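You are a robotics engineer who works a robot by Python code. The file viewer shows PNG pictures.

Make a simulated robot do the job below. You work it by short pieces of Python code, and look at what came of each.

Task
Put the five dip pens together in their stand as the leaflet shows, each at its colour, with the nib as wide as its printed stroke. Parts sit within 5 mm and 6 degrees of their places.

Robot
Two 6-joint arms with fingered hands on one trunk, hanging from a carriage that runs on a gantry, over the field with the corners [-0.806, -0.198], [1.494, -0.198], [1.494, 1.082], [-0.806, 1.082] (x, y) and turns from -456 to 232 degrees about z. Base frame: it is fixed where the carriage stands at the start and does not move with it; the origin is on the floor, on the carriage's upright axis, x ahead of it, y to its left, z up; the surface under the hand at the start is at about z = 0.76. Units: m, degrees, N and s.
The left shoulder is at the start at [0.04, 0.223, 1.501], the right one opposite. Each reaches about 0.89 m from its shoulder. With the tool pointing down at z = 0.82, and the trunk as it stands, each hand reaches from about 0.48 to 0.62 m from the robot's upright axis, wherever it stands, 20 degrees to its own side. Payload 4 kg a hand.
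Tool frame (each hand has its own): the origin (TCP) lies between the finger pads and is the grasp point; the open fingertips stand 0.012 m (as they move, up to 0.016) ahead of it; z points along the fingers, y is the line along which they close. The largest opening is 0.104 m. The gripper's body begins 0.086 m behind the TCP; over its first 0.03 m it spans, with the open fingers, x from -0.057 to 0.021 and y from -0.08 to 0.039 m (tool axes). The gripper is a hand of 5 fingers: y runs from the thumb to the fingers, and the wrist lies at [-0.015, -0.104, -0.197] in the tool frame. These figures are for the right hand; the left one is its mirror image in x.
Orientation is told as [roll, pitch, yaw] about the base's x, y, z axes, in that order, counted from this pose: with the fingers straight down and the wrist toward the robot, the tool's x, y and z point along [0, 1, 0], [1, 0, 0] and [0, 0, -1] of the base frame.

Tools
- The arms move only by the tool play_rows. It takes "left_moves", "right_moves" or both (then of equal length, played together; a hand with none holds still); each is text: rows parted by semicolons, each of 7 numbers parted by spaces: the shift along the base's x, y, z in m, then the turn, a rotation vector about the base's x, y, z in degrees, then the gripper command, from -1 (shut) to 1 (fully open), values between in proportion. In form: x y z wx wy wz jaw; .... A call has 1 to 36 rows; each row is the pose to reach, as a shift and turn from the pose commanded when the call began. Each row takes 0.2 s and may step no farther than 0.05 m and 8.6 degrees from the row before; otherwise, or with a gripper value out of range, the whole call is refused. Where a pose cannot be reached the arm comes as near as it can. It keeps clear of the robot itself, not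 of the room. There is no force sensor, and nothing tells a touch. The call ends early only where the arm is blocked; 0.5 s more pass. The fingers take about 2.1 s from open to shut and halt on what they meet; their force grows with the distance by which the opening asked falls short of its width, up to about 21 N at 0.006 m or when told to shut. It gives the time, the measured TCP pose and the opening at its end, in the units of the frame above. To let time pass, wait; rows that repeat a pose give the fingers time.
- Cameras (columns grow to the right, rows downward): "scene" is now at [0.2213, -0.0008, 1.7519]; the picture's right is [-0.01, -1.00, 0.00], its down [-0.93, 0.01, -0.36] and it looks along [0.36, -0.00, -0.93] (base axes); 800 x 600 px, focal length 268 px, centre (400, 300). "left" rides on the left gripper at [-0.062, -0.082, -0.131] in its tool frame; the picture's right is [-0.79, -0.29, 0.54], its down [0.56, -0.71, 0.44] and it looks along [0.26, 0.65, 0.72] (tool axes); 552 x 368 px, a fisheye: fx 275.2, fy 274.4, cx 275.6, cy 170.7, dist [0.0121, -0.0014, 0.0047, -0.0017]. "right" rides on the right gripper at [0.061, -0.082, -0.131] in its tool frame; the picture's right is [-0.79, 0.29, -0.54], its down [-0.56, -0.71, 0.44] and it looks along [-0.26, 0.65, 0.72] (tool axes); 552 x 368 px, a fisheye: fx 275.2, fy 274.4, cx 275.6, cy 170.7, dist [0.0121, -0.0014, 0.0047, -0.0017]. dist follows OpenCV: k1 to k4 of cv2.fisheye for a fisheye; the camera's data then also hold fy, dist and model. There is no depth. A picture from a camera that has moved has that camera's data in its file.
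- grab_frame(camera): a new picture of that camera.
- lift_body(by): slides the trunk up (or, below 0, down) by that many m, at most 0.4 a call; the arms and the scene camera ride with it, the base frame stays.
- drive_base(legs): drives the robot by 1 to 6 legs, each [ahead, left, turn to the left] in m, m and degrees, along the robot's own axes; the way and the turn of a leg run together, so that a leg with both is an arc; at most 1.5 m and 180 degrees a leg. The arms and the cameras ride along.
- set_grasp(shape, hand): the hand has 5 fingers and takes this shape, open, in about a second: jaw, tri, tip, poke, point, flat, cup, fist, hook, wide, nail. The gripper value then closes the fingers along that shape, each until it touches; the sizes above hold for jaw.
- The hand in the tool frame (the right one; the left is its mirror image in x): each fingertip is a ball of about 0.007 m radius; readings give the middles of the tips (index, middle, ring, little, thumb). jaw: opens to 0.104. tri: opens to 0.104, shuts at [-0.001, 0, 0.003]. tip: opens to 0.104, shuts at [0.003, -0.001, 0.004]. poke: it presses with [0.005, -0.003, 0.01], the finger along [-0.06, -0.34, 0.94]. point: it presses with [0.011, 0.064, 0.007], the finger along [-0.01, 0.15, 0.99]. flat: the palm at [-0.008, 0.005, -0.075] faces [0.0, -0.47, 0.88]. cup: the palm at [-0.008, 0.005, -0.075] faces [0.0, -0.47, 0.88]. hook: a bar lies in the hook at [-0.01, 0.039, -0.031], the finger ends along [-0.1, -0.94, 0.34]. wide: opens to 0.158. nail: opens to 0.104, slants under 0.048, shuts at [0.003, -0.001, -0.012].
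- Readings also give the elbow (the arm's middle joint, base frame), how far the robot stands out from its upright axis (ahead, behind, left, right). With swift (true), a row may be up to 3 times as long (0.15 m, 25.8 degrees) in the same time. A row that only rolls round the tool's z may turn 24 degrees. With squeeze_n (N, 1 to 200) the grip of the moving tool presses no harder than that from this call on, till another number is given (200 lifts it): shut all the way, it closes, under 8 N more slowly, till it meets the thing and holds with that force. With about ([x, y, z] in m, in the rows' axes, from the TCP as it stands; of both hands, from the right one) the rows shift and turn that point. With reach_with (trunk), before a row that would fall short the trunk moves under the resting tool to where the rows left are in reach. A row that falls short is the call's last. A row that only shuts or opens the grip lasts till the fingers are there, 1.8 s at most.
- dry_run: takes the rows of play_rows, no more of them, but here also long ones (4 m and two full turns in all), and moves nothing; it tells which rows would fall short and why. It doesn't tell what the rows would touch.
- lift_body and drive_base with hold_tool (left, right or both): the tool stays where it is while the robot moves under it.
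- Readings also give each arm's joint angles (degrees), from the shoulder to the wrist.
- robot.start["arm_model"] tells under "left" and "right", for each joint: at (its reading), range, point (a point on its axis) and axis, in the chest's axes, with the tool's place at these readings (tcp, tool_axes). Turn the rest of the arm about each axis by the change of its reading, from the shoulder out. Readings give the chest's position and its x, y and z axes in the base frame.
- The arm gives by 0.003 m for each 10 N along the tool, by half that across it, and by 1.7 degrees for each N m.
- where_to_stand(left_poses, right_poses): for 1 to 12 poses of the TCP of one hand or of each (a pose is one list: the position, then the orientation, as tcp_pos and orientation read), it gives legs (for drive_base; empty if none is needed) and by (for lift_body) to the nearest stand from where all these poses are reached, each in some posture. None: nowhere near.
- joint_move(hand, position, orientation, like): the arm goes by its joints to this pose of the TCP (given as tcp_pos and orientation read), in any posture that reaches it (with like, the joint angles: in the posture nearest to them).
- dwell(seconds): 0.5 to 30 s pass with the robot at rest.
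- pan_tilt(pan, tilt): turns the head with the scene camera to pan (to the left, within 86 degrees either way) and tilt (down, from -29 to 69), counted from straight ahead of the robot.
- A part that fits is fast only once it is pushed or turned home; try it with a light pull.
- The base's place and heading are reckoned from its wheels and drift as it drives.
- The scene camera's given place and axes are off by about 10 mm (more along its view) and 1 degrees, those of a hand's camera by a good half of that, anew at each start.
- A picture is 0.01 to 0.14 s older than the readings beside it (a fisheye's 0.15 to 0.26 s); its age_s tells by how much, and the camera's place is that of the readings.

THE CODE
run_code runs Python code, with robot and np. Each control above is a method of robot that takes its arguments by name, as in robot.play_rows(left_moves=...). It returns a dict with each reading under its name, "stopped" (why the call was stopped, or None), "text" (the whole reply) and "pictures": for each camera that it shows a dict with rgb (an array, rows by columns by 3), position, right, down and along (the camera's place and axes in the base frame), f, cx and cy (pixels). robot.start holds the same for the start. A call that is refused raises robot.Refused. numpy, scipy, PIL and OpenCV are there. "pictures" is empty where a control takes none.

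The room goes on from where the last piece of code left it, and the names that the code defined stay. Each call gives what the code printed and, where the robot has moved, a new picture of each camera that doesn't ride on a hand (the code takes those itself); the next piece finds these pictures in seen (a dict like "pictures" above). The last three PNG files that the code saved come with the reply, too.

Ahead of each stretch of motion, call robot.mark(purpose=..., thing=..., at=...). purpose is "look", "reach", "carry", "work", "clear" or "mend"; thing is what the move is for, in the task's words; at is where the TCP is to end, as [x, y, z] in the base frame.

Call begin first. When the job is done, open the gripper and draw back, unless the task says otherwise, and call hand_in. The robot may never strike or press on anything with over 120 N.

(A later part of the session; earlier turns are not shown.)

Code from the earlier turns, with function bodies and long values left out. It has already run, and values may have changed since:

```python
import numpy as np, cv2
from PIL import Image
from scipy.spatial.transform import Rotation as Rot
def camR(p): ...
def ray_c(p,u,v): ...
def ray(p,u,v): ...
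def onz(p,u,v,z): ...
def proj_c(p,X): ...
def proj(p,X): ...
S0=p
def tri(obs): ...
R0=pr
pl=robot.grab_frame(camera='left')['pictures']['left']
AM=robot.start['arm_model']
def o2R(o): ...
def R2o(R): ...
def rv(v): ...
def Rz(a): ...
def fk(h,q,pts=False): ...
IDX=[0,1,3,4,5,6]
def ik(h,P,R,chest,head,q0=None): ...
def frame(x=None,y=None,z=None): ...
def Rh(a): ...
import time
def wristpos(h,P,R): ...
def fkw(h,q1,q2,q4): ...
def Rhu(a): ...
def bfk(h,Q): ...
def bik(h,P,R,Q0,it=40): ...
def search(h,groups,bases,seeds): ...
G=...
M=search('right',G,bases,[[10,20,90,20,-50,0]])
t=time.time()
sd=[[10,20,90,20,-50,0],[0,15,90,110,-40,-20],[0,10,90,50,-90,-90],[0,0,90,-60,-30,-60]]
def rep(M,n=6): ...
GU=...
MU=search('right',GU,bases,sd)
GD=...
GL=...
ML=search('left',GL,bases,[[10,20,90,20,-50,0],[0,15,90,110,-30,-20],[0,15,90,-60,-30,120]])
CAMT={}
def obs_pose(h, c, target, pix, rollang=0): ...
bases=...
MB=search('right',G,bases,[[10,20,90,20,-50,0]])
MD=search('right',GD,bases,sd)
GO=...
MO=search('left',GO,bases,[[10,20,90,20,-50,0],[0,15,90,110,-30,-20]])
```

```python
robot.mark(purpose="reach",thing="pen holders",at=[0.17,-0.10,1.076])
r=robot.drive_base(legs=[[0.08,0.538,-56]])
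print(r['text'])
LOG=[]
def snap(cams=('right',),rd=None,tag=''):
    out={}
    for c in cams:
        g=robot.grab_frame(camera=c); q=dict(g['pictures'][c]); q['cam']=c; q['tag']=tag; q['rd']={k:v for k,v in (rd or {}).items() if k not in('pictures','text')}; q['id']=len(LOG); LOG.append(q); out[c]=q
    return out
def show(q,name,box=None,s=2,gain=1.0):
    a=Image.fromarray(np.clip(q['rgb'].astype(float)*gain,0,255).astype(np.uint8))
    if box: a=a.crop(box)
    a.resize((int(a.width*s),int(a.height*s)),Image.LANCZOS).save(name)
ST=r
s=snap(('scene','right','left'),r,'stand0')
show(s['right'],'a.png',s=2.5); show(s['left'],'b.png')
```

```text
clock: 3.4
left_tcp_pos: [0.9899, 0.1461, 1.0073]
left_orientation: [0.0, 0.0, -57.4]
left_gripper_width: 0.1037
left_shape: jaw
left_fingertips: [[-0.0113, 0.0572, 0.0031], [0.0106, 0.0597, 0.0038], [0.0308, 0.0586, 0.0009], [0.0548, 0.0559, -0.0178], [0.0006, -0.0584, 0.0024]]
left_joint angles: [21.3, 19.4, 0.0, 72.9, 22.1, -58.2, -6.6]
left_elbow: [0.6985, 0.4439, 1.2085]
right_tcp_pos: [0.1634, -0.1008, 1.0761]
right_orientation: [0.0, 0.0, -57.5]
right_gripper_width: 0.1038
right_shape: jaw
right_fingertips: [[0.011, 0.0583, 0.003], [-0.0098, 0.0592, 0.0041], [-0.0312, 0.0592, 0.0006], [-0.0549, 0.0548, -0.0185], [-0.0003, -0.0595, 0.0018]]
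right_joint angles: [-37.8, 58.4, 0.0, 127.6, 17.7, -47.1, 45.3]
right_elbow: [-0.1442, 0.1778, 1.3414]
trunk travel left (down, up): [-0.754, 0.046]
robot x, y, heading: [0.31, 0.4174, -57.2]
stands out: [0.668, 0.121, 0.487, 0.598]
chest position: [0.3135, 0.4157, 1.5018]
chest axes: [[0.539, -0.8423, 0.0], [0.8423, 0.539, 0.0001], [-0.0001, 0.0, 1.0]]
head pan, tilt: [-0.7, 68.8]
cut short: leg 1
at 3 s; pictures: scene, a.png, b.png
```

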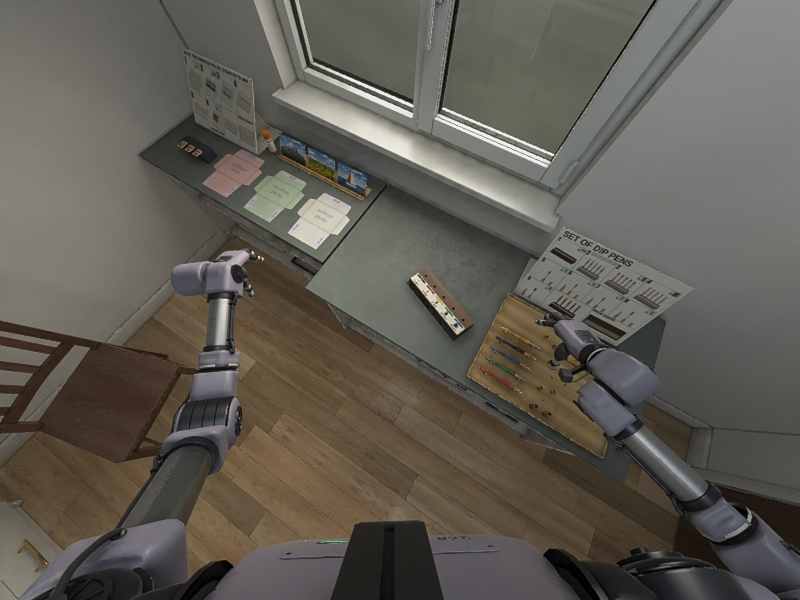

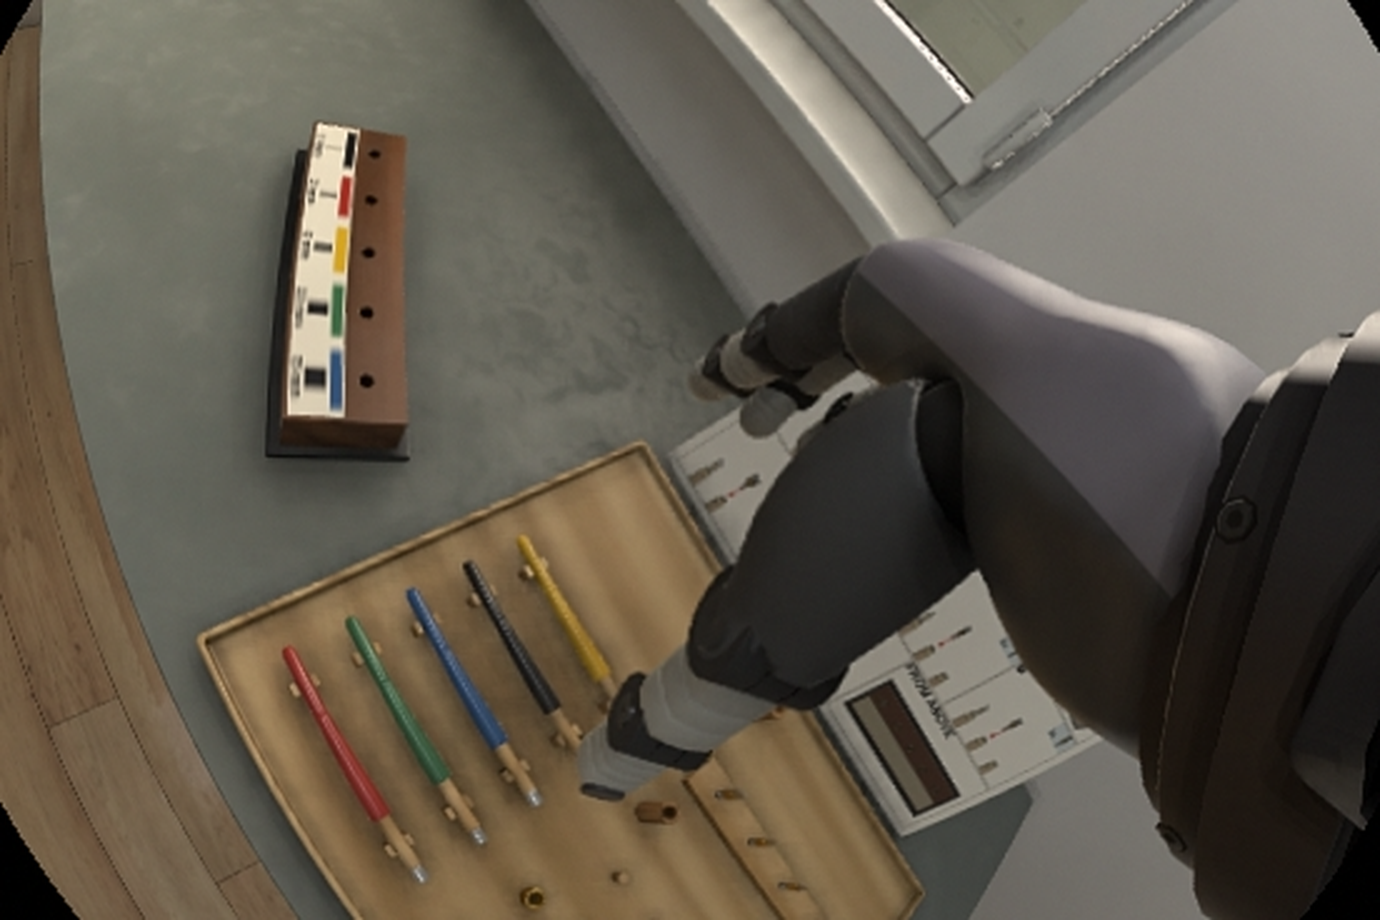

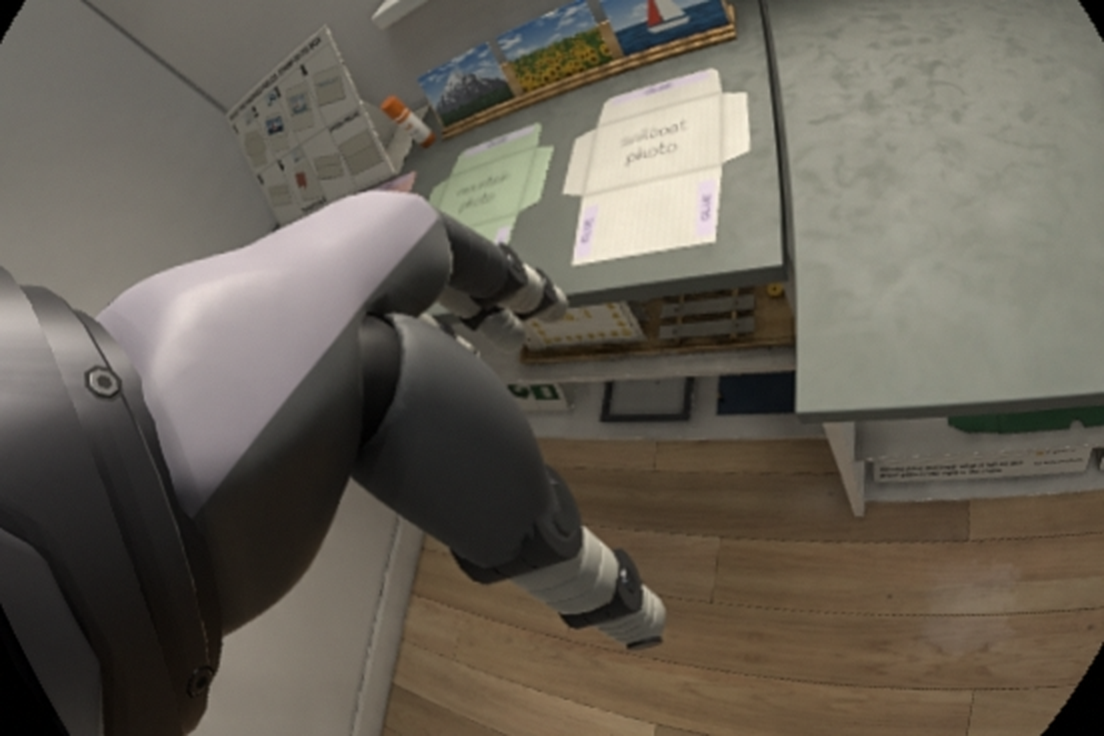

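```python
def snapavg(c,n=6,rd=None,tag=''):
    qs=[robot.grab_frame(camera=c)['pictures'][c] for _ in range(n)]
    q=dict(qs[-1]);q['rgb']=np.mean([x['rgb'].astype(np.float32) for x in qs],0);q['sd']=np.std([x['rgb'].astype(np.float32) for x in qs],0).mean()
    q['cam']=c;q['tag']=tag;q['rd']={k:v for k,v in (rd or {}).items() if k not in('pictures','text')};q['id']=len(LOG);LOG.append(q);return q
S1=snapavg('scene',8,ST,'stand0');R1=snapavg('right',8,ST,'stand0');print(S1['sd'],R1['sd'])
show(S1,'a.png',(505,215,705,355),7,1.4)
show(S1,'b.png',(460,285,640,465),7,1.4)
show(R1,'c.png',(60,170,400,368),4.2,1.3)
```

```text
0.69036496 4.297681
at 3 s; pictures: a.png, b.png, c.png
```

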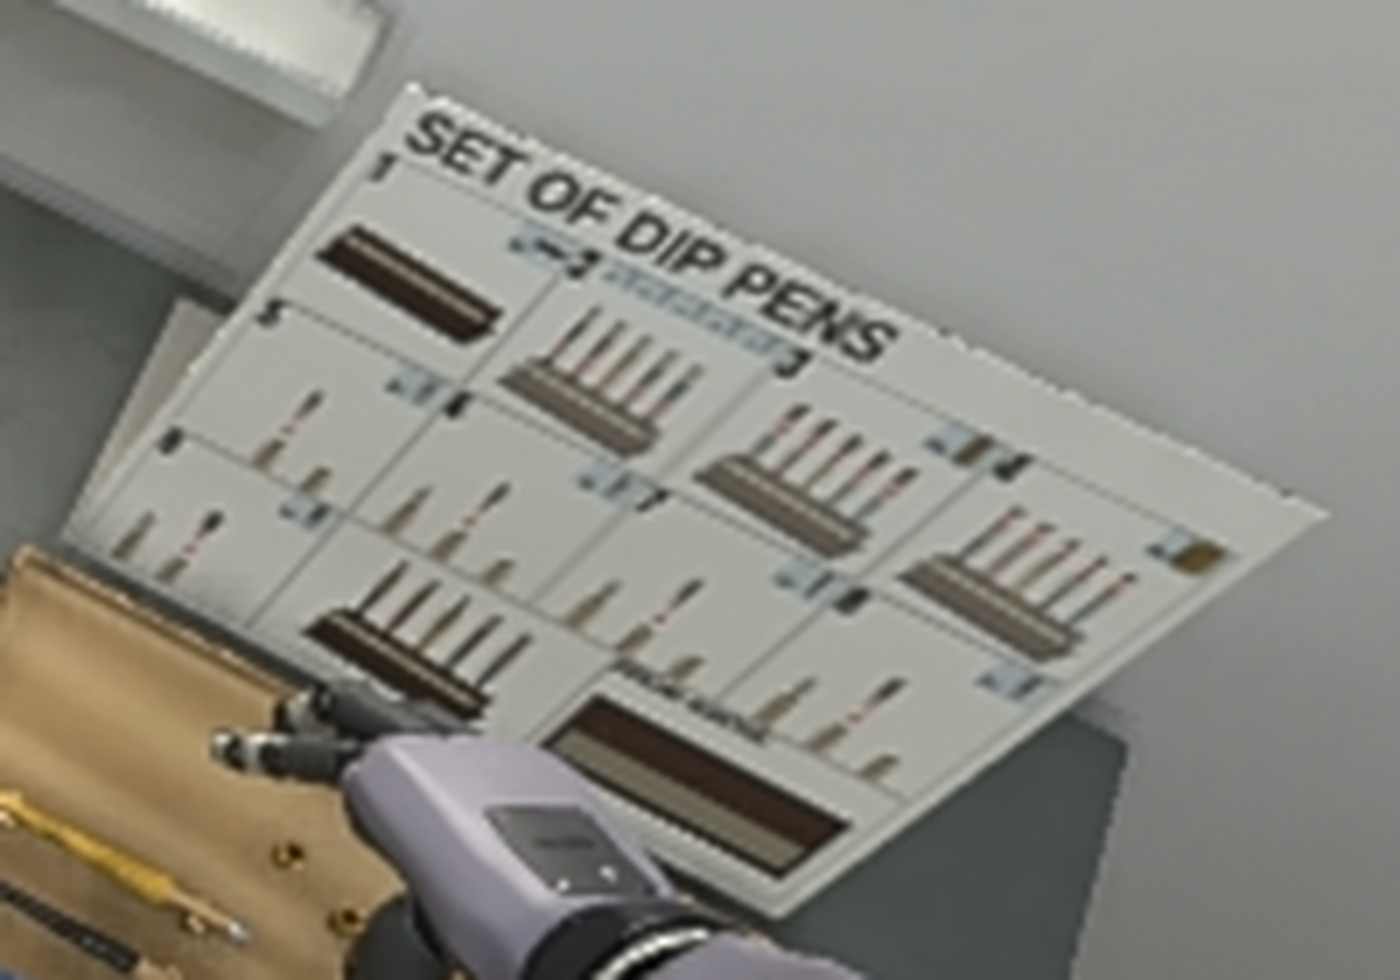

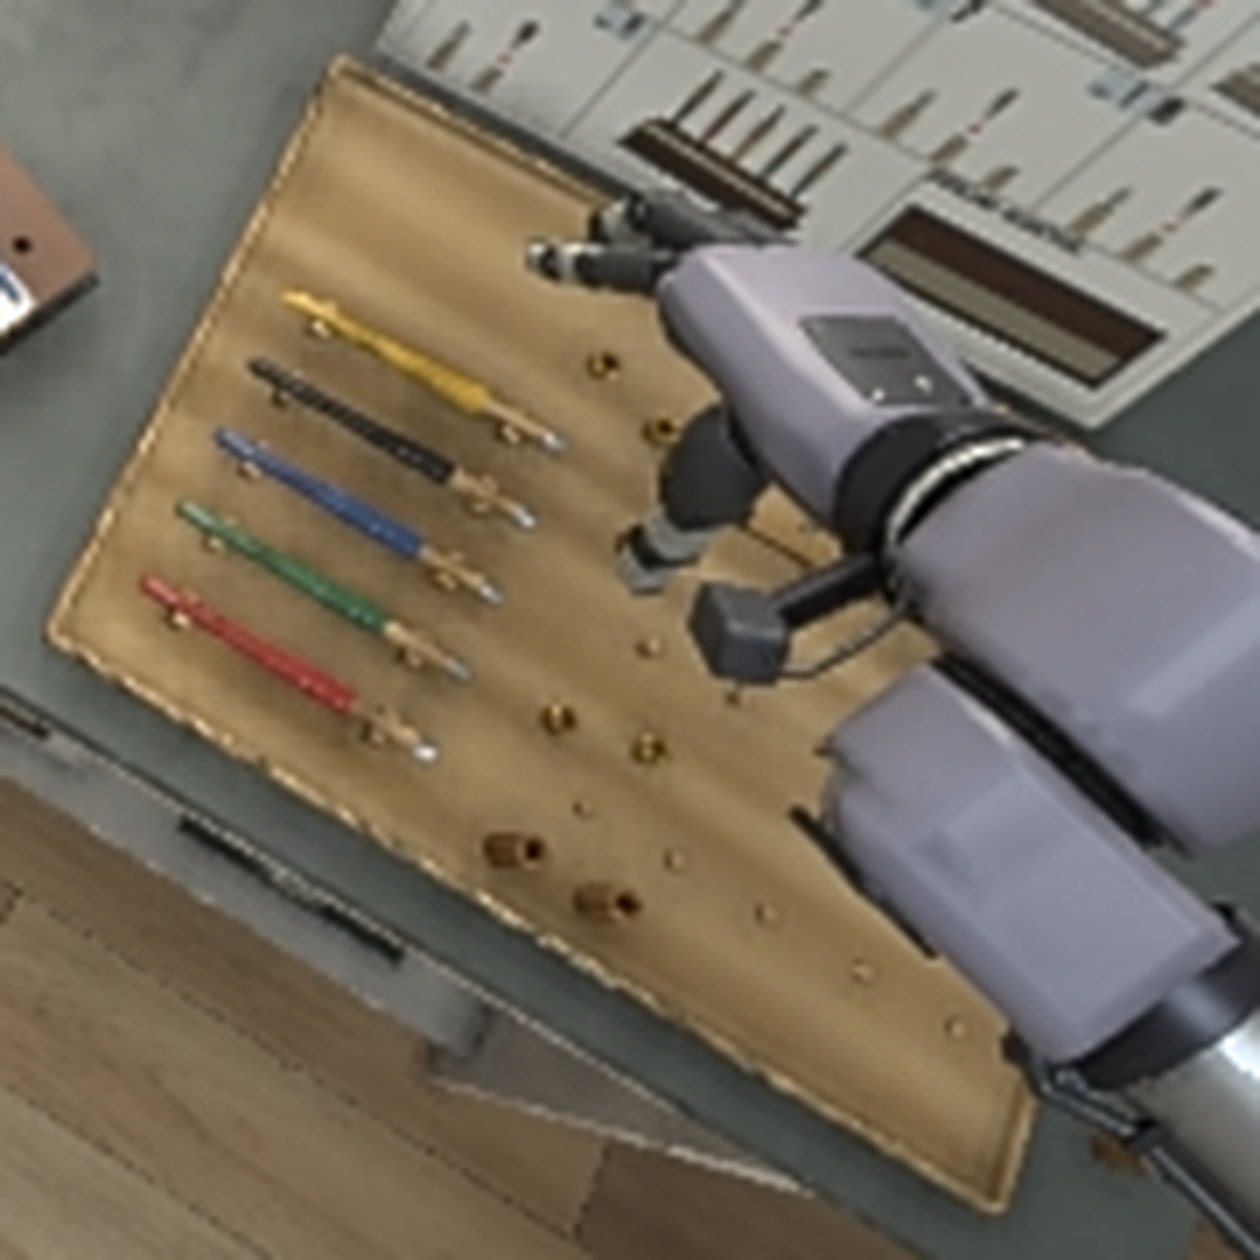

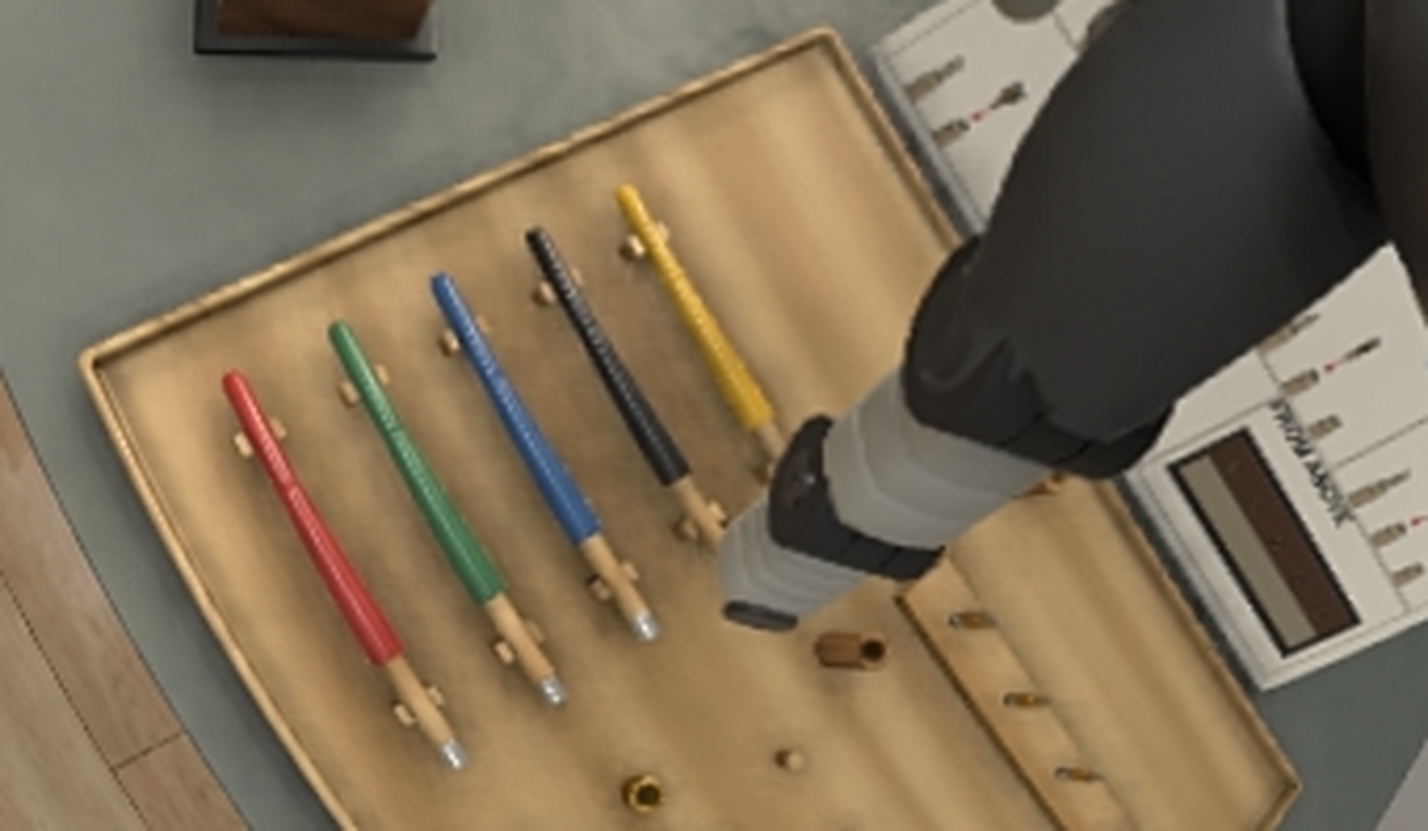

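```python
R1=snapavg('right',6,ST,'stand0');print(R1['sd'],R1['position'],R1['age_s'])
def gray(q): return cv2.cvtColor(q['rgb'].astype(np.float32),cv2.COLOR_RGB2GRAY)
def blob(q,u,v,r=4,dark=True):
    g=gray(q)
    for _ in range(3):
        u0,v0=int(round(u)),int(round(v));W=g[v0-r:v0+r+1,u0-r:u0+r+1];yy,xx=np.mgrid[v0-r:v0+r+1,u0-r:u0+r+1]
        rr=np.hypot(xx-u,yy-v);bg=np.median(W[(rr>r-1)&(rr<=r+.5)]);w=(bg-W) if dark else (W-bg);w=np.clip(w-0.25*w[rr<=r].max(),0,None)*(rr<=r)
        u,v=(w*xx).sum()/w.sum(),(w*yy).sum()/w.sum()
    return u,v
hR1=[blob(R1,u/2.5,v/2.5) for u,v in ((374,154),(371,200),(368,253),(366,313),(366,381))]
hR0=[blob(R0,u/2,v/2) for u,v in ((307,235),(255,258),(199,284),(140,313),(80,346))]
hS0=[blob(S0,390+u/10-.5,280+v/10-.5,3) for u,v in ((625,230),(581,360),(536,494),(488,637),(439,784))]
for a,b,c in zip(hR1,hR0,hS0): print(tri([(R1,*a),(R0,*b)]),tri([(R1,*a),(S0,*c)])[0])
def ortho(q,z,x0,x1,y0,y1,res=0.001):
    # top view seen from the table's front: right = -x, up = -y
    xs=np.arange(x1,x0,-res);ys=np.arange(y0,y1,res);X,Y=np.meshgrid(xs,ys)
    P=np.c_[X.ravel(),Y.ravel(),np.full(X.size,z)];uv=proj(q,P).astype(np.float32)
    return cv2.remap(q['rgb'].astype(np.float32),uv[:,0].reshape(X.shape),uv[:,1].reshape(X.shape),cv2.INTER_CUBIC)
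def sv(a,name,s=1,gain=1): 
    a=Image.fromarray(np.clip(a*gain,0,255).astype(np.uint8));a.resize((int(a.width*s),int(a.height*s)),Image.LANCZOS).save(name)
sv(np.vstack([ortho(S1,.76,-.35,.7,-.45,.15),ortho(R1,.76,-.35,.7,-.45,.15)]),'a.png',1.2,1.3)
show(R1,'b.png',(95,35,185,195),7,1.1)
```

```text
2.0820136 [0.1713 0.0029 1.2065] 0.216
(array([ 0.5695, -0.233 ,  0.8022]), [array([-0.2, -1. ]), array([-0.5,  1.1])]) [ 0.5654 -0.2136  0.8123]
(array([ 0.5189, -0.2125,  0.8017]), [array([-0.3, -1. ]), array([-0.5,  1.1])]) [ 0.5135 -0.1919  0.8155]
(array([ 0.4674, -0.1921,  0.8019]), [array([-0.4, -1.1]), array([-0.5,  1.2])]) [ 0.4615 -0.1714  0.8189]
(array([ 0.4164, -0.1715,  0.8017]), [array([-0.5, -1.1]), array([-0.6,  1.3])]) [ 0.409  -0.1495  0.8252]
(array([ 0.3651, -0.1509,  0.8013]), [array([-0.7, -1.2]), array([-0.6,  1.5])]) [ 0.3566 -0.1273  0.8342]
at 3 s; pictures: a.png, b.png
```

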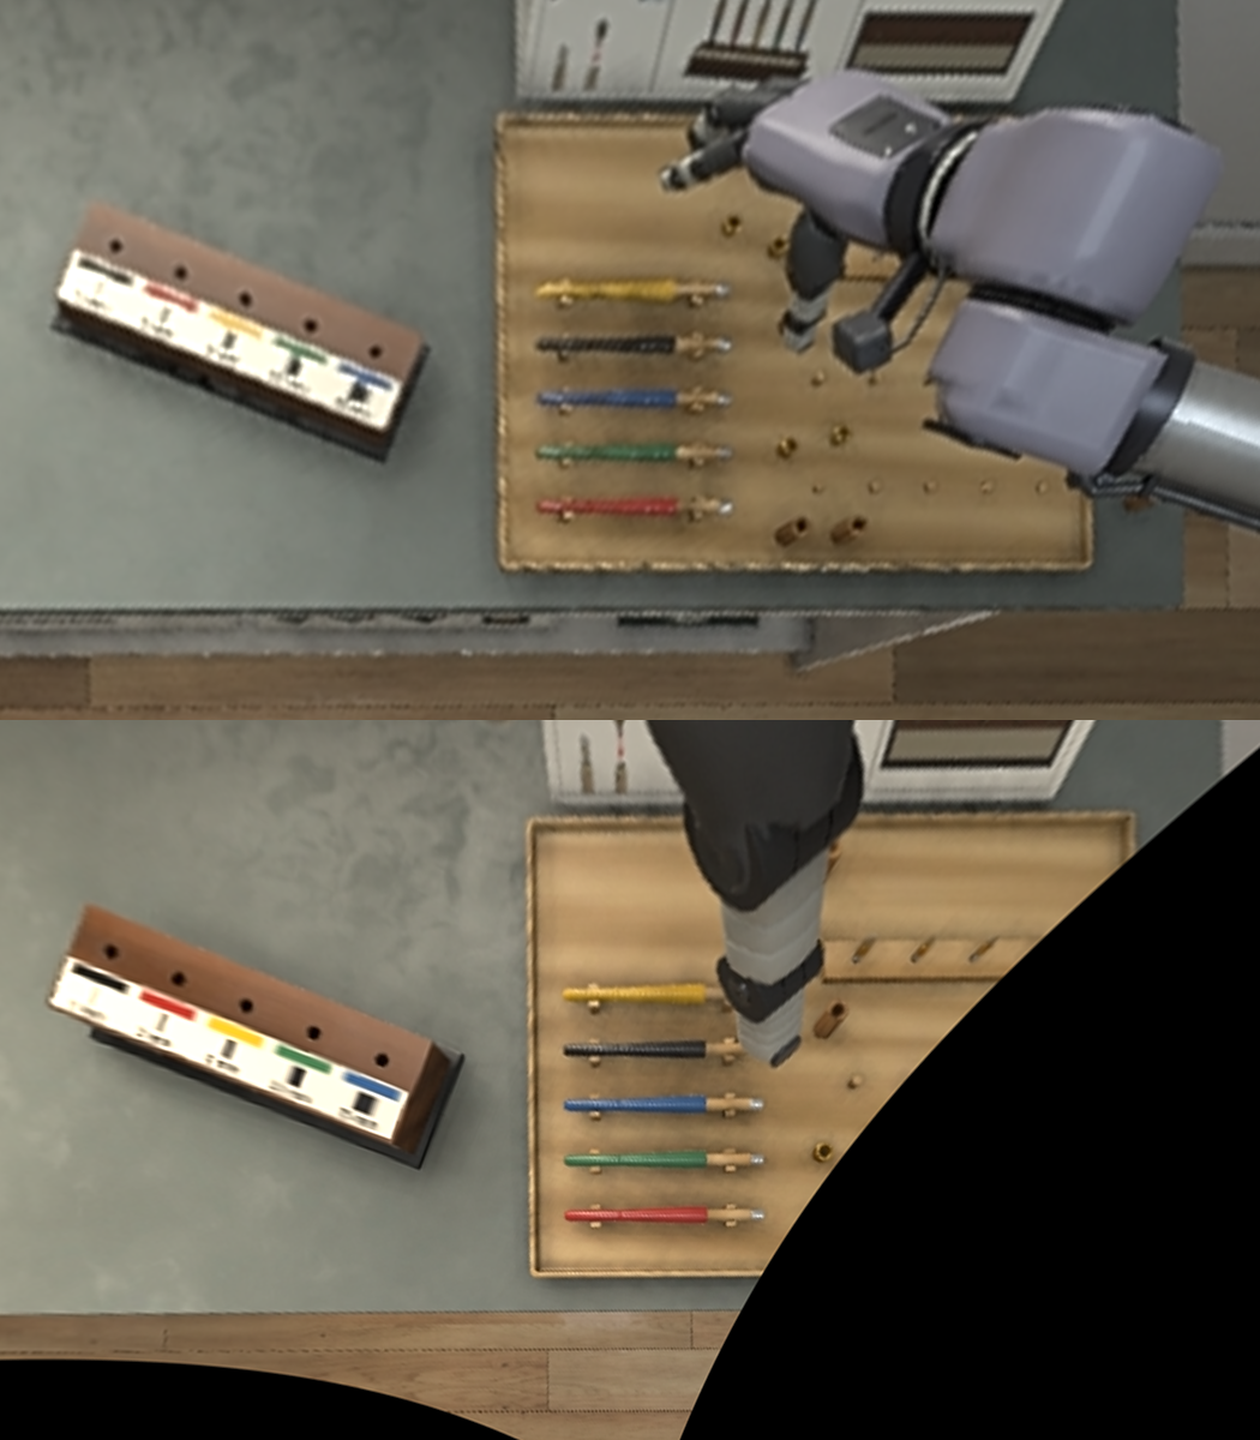

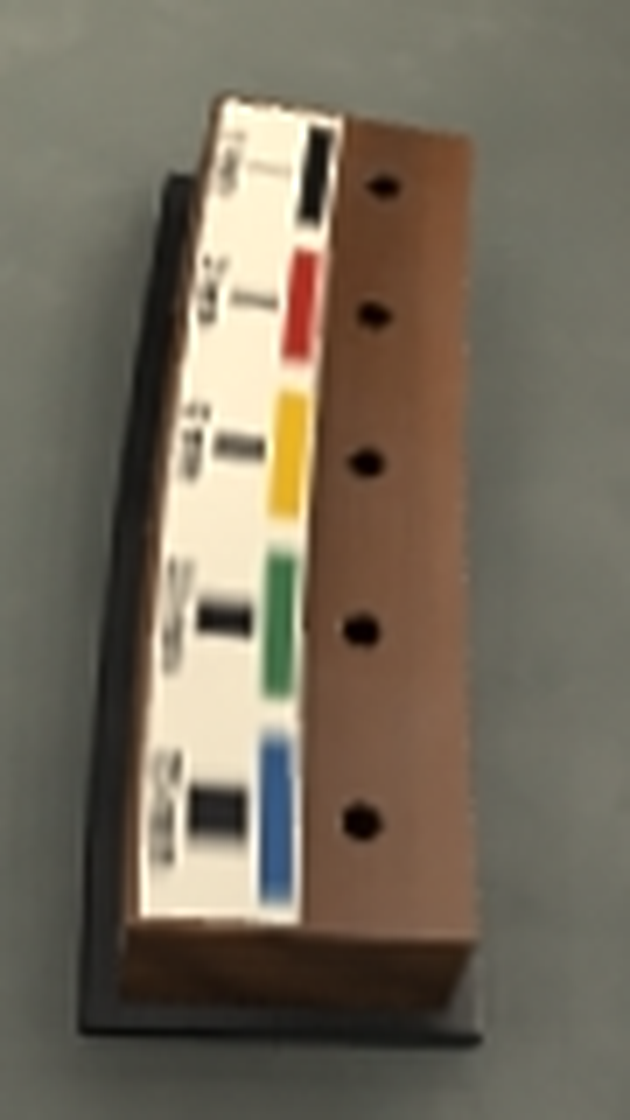

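```python
robot.mark(purpose="reach",thing="black pen holder",at=[0.16,-0.10,0.916])
r=robot.set_grasp(shape='tri',hand='right')
time.sleep(0.4)
R1b=snapavg('right',4,r,'tri open high')
r=robot.lift_body(by=-0.16);ST=r
print(r['text'])
time.sleep(0.4)
R2=snapavg('right',6,ST,'low');S2=snapavg('scene',3,ST,'low');L2=snapavg('left',4,ST,'low')
show(R2,'a.png',s=2.5,gain=1.1)
show(S2,'b.png',(520,170,780,330),5.5,1.3)
```

```text
clock: 6.8
left_tcp_pos: [0.9908, 0.147, 0.8466]
left_orientation: [0.0, 0.0, -57.4]
left_gripper_width: 0.1037
left_shape: jaw
left_fingertips: [[-0.0113, 0.0572, 0.0031], [0.0106, 0.0597, 0.0038], [0.0308, 0.0586, 0.0009], [0.0548, 0.0559, -0.0178], [0.0006, -0.0584, 0.0024]]
left_joint angles: [21.3, 19.4, 0.0, 72.8, 22.1, -58.2, -6.6]
left_elbow: [0.6973, 0.4406, 1.0502]
right_tcp_pos: [0.163, -0.0994, 0.9169]
right_orientation: [0.0, 0.0, -57.5]
right_gripper_width: 0.1037
right_shape: tri
right_fingertips: [[0.011, 0.0583, 0.003], [-0.0098, 0.0592, 0.0041], [-0.026, -0.0085, -0.0548], [-0.042, -0.0098, -0.062], [-0.0005, -0.06, 0.0024]]
right_joint angles: [-37.9, 58.4, 0.0, 127.7, 17.6, -47.1, 45.3]
right_elbow: [-0.1458, 0.182, 1.1834]
trunk travel left (down, up): [-0.594, 0.206]
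robot x, y, heading: [0.3104, 0.4176, -57.2]
stands out: [0.668, 0.121, 0.487, 0.598]
chest position: [0.3134, 0.4168, 1.3411]
chest axes: [[0.5387, -0.8425, 0.0], [0.8425, 0.5387, 0.0002], [-0.0001, -0.0001, 1.0]]
head pan, tilt: [-0.7, 68.8]
at 7 s; pictures: scene, a.png, b.png
```

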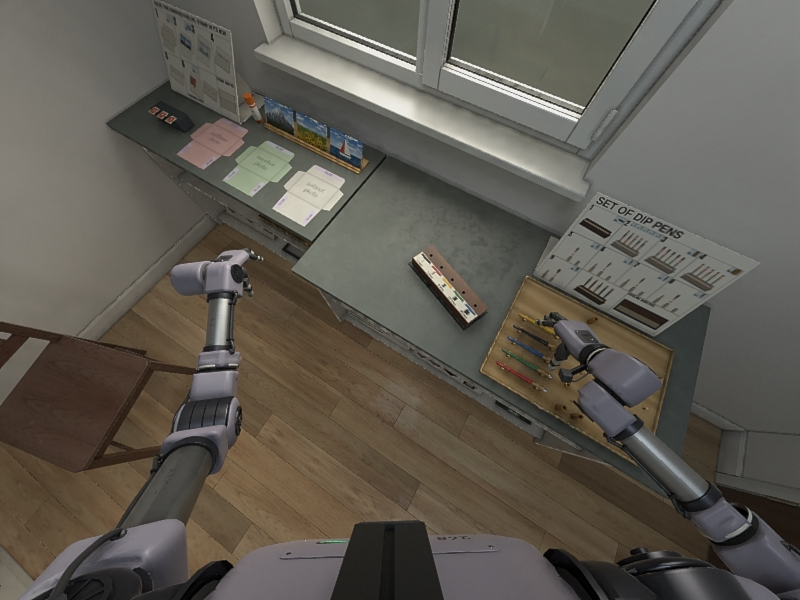

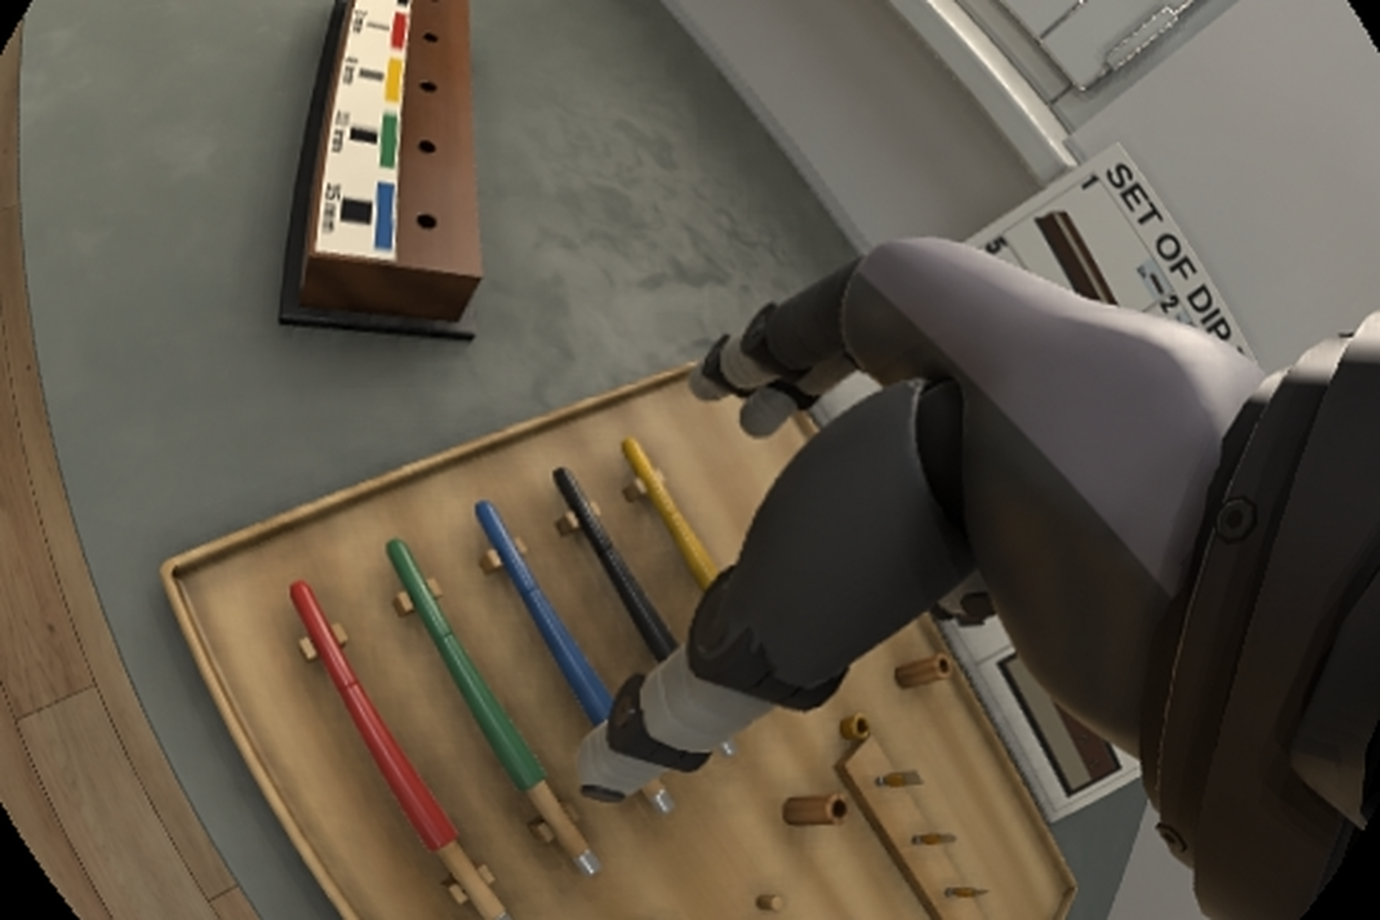

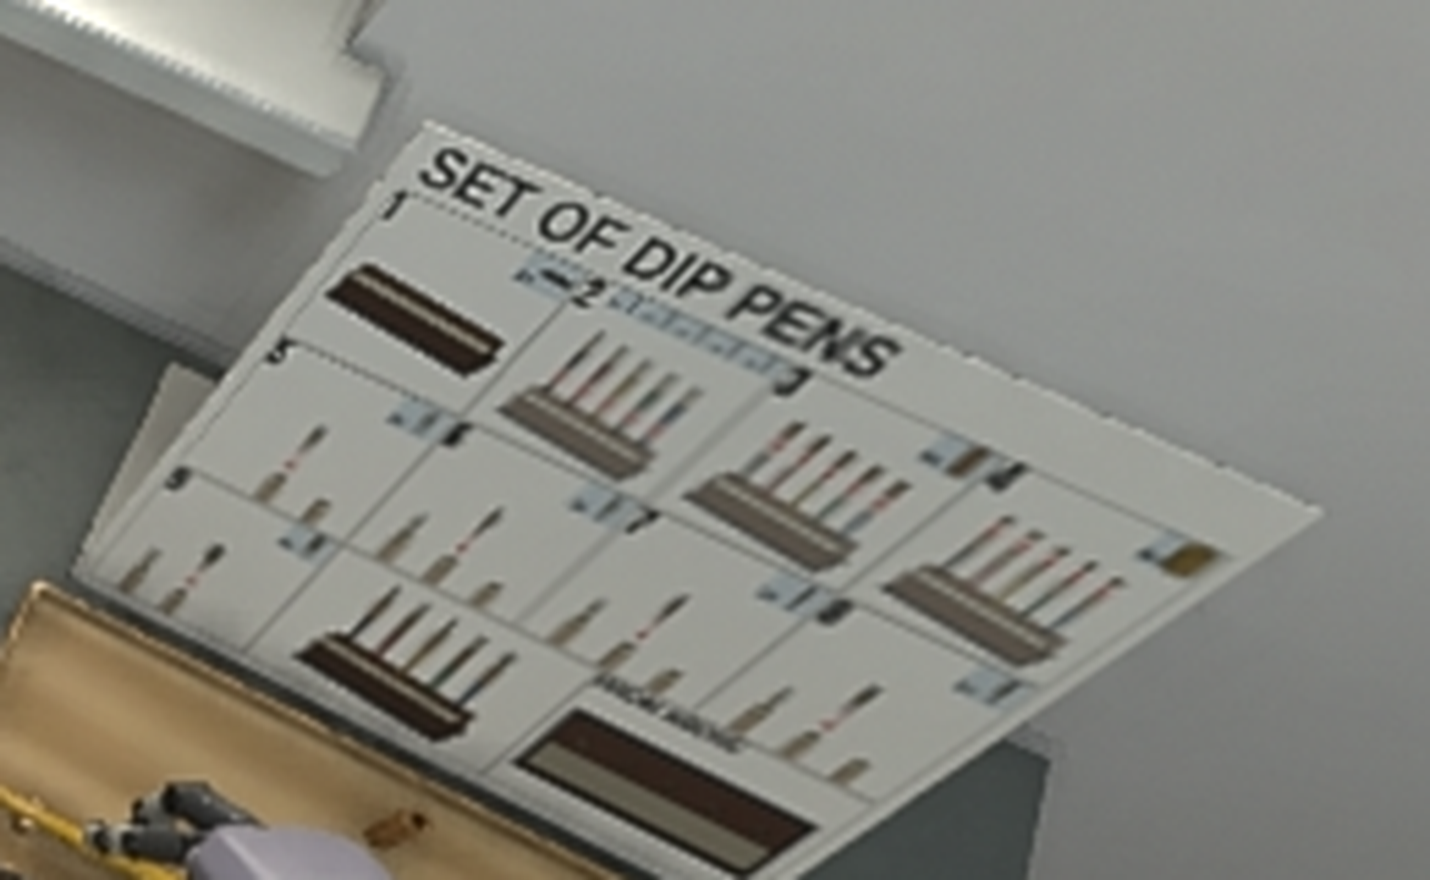

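```python
from PIL import ImageDraw
def overlay(q,name,box,s,items,gain=1.2):
    a=Image.fromarray(np.clip(q['rgb'].astype(float)*gain,0,255).astype(np.uint8)).crop(box)
    a=a.resize((int(a.width*s),int(a.height*s)),Image.BICUBIC);d=ImageDraw.Draw(a)
    for uv,col in items:
        uv=(np.atleast_2d(uv)+0.5-np.array(box[:2]))*s
        if len(uv)==1: x,y=uv[0];d.line([x-5,y,x+5,y],fill=col);d.line([x,y-5,x,y+5],fill=col)
        else: d.line([tuple(x) for x in uv],fill=col)
    # pixel ticks
    st=10 if (box[2]-box[0])<200 else 20
    for u in range((box[0]//st+1)*st,box[2],st): x=(u+.5-box[0])*s;d.line([x,0,x,6],fill='cyan');d.text((x+2,6),str(u),fill='cyan')
    for v in range((box[1]//st+1)*st,box[3],st): y=(v+.5-box[1])*s;d.line([0,y,6,y],fill='cyan');d.text((8,y-5),str(v),fill='cyan')
    if name: a.save(name)
    return a
def ballc(q,Xc,r):
    Xc=np.array(Xc);d=Xc/np.linalg.norm(Xc);a=np.cross(d,[0,1,0]);a/=np.linalg.norm(a);b=np.cross(d,a);t=np.linspace(0,2*np.pi,40)
    return proj_c(q,Xc+r*(np.outer(np.cos(t),a)+np.outer(np.sin(t),b)))
it=[(ballc(R2,(np.array(t)-CAMT['right'][0])@CAMT['right'][1],0.007),'red') for t in ST['right_fingertips']]
overlay(R2,'a.png',(210,110,400,340),5,it,1.6)
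it=[(ballc(L2,(np.array(t)-CAMT['left'][0])@CAMT['left'][1],0.007),'red') for t in ST['left_fingertips']]
overlay(L2,'b.png',(190,110,380,340),5,it,1.6)
```

```text
at 7 s; pictures: a.png, b.png
```

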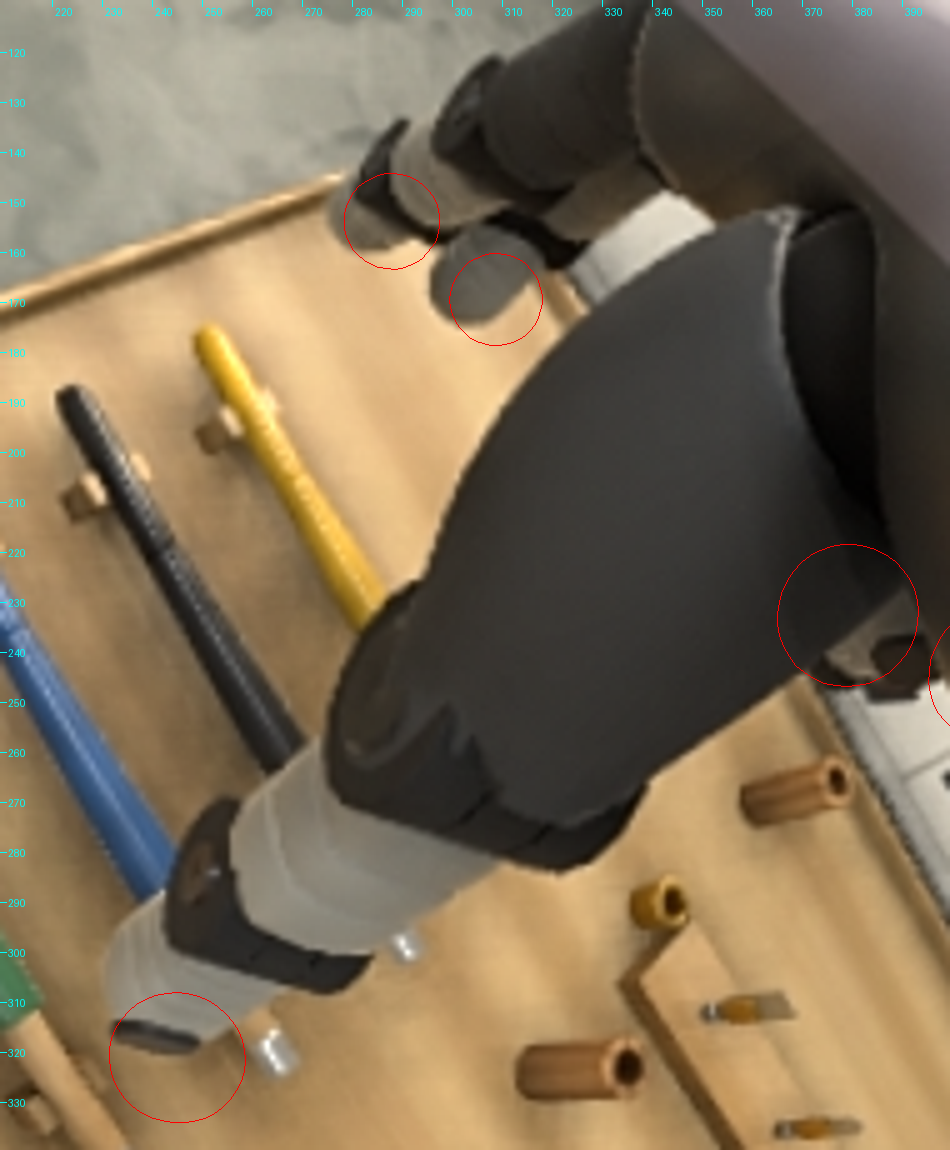

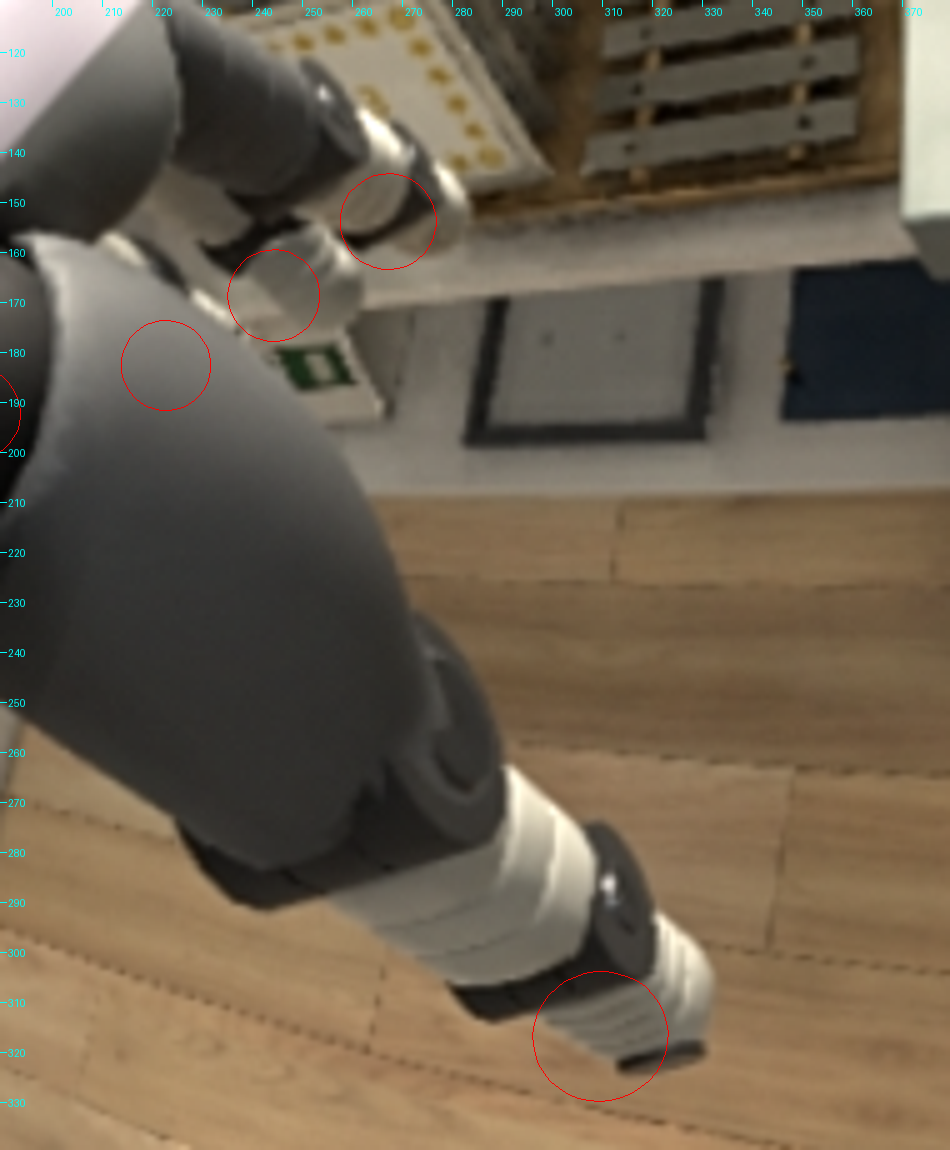

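```python
overlay(R2,'a.png',(100,160,310,368),6,[],1.3)
overlay(R1,'b.png',(100,200,270,368),7.5,[],1.3)
overlay(R2,'c.png',(300,245,420,368),10,[],1.3)
```

```text
at 7 s; pictures: a.png, b.png, c.png
```

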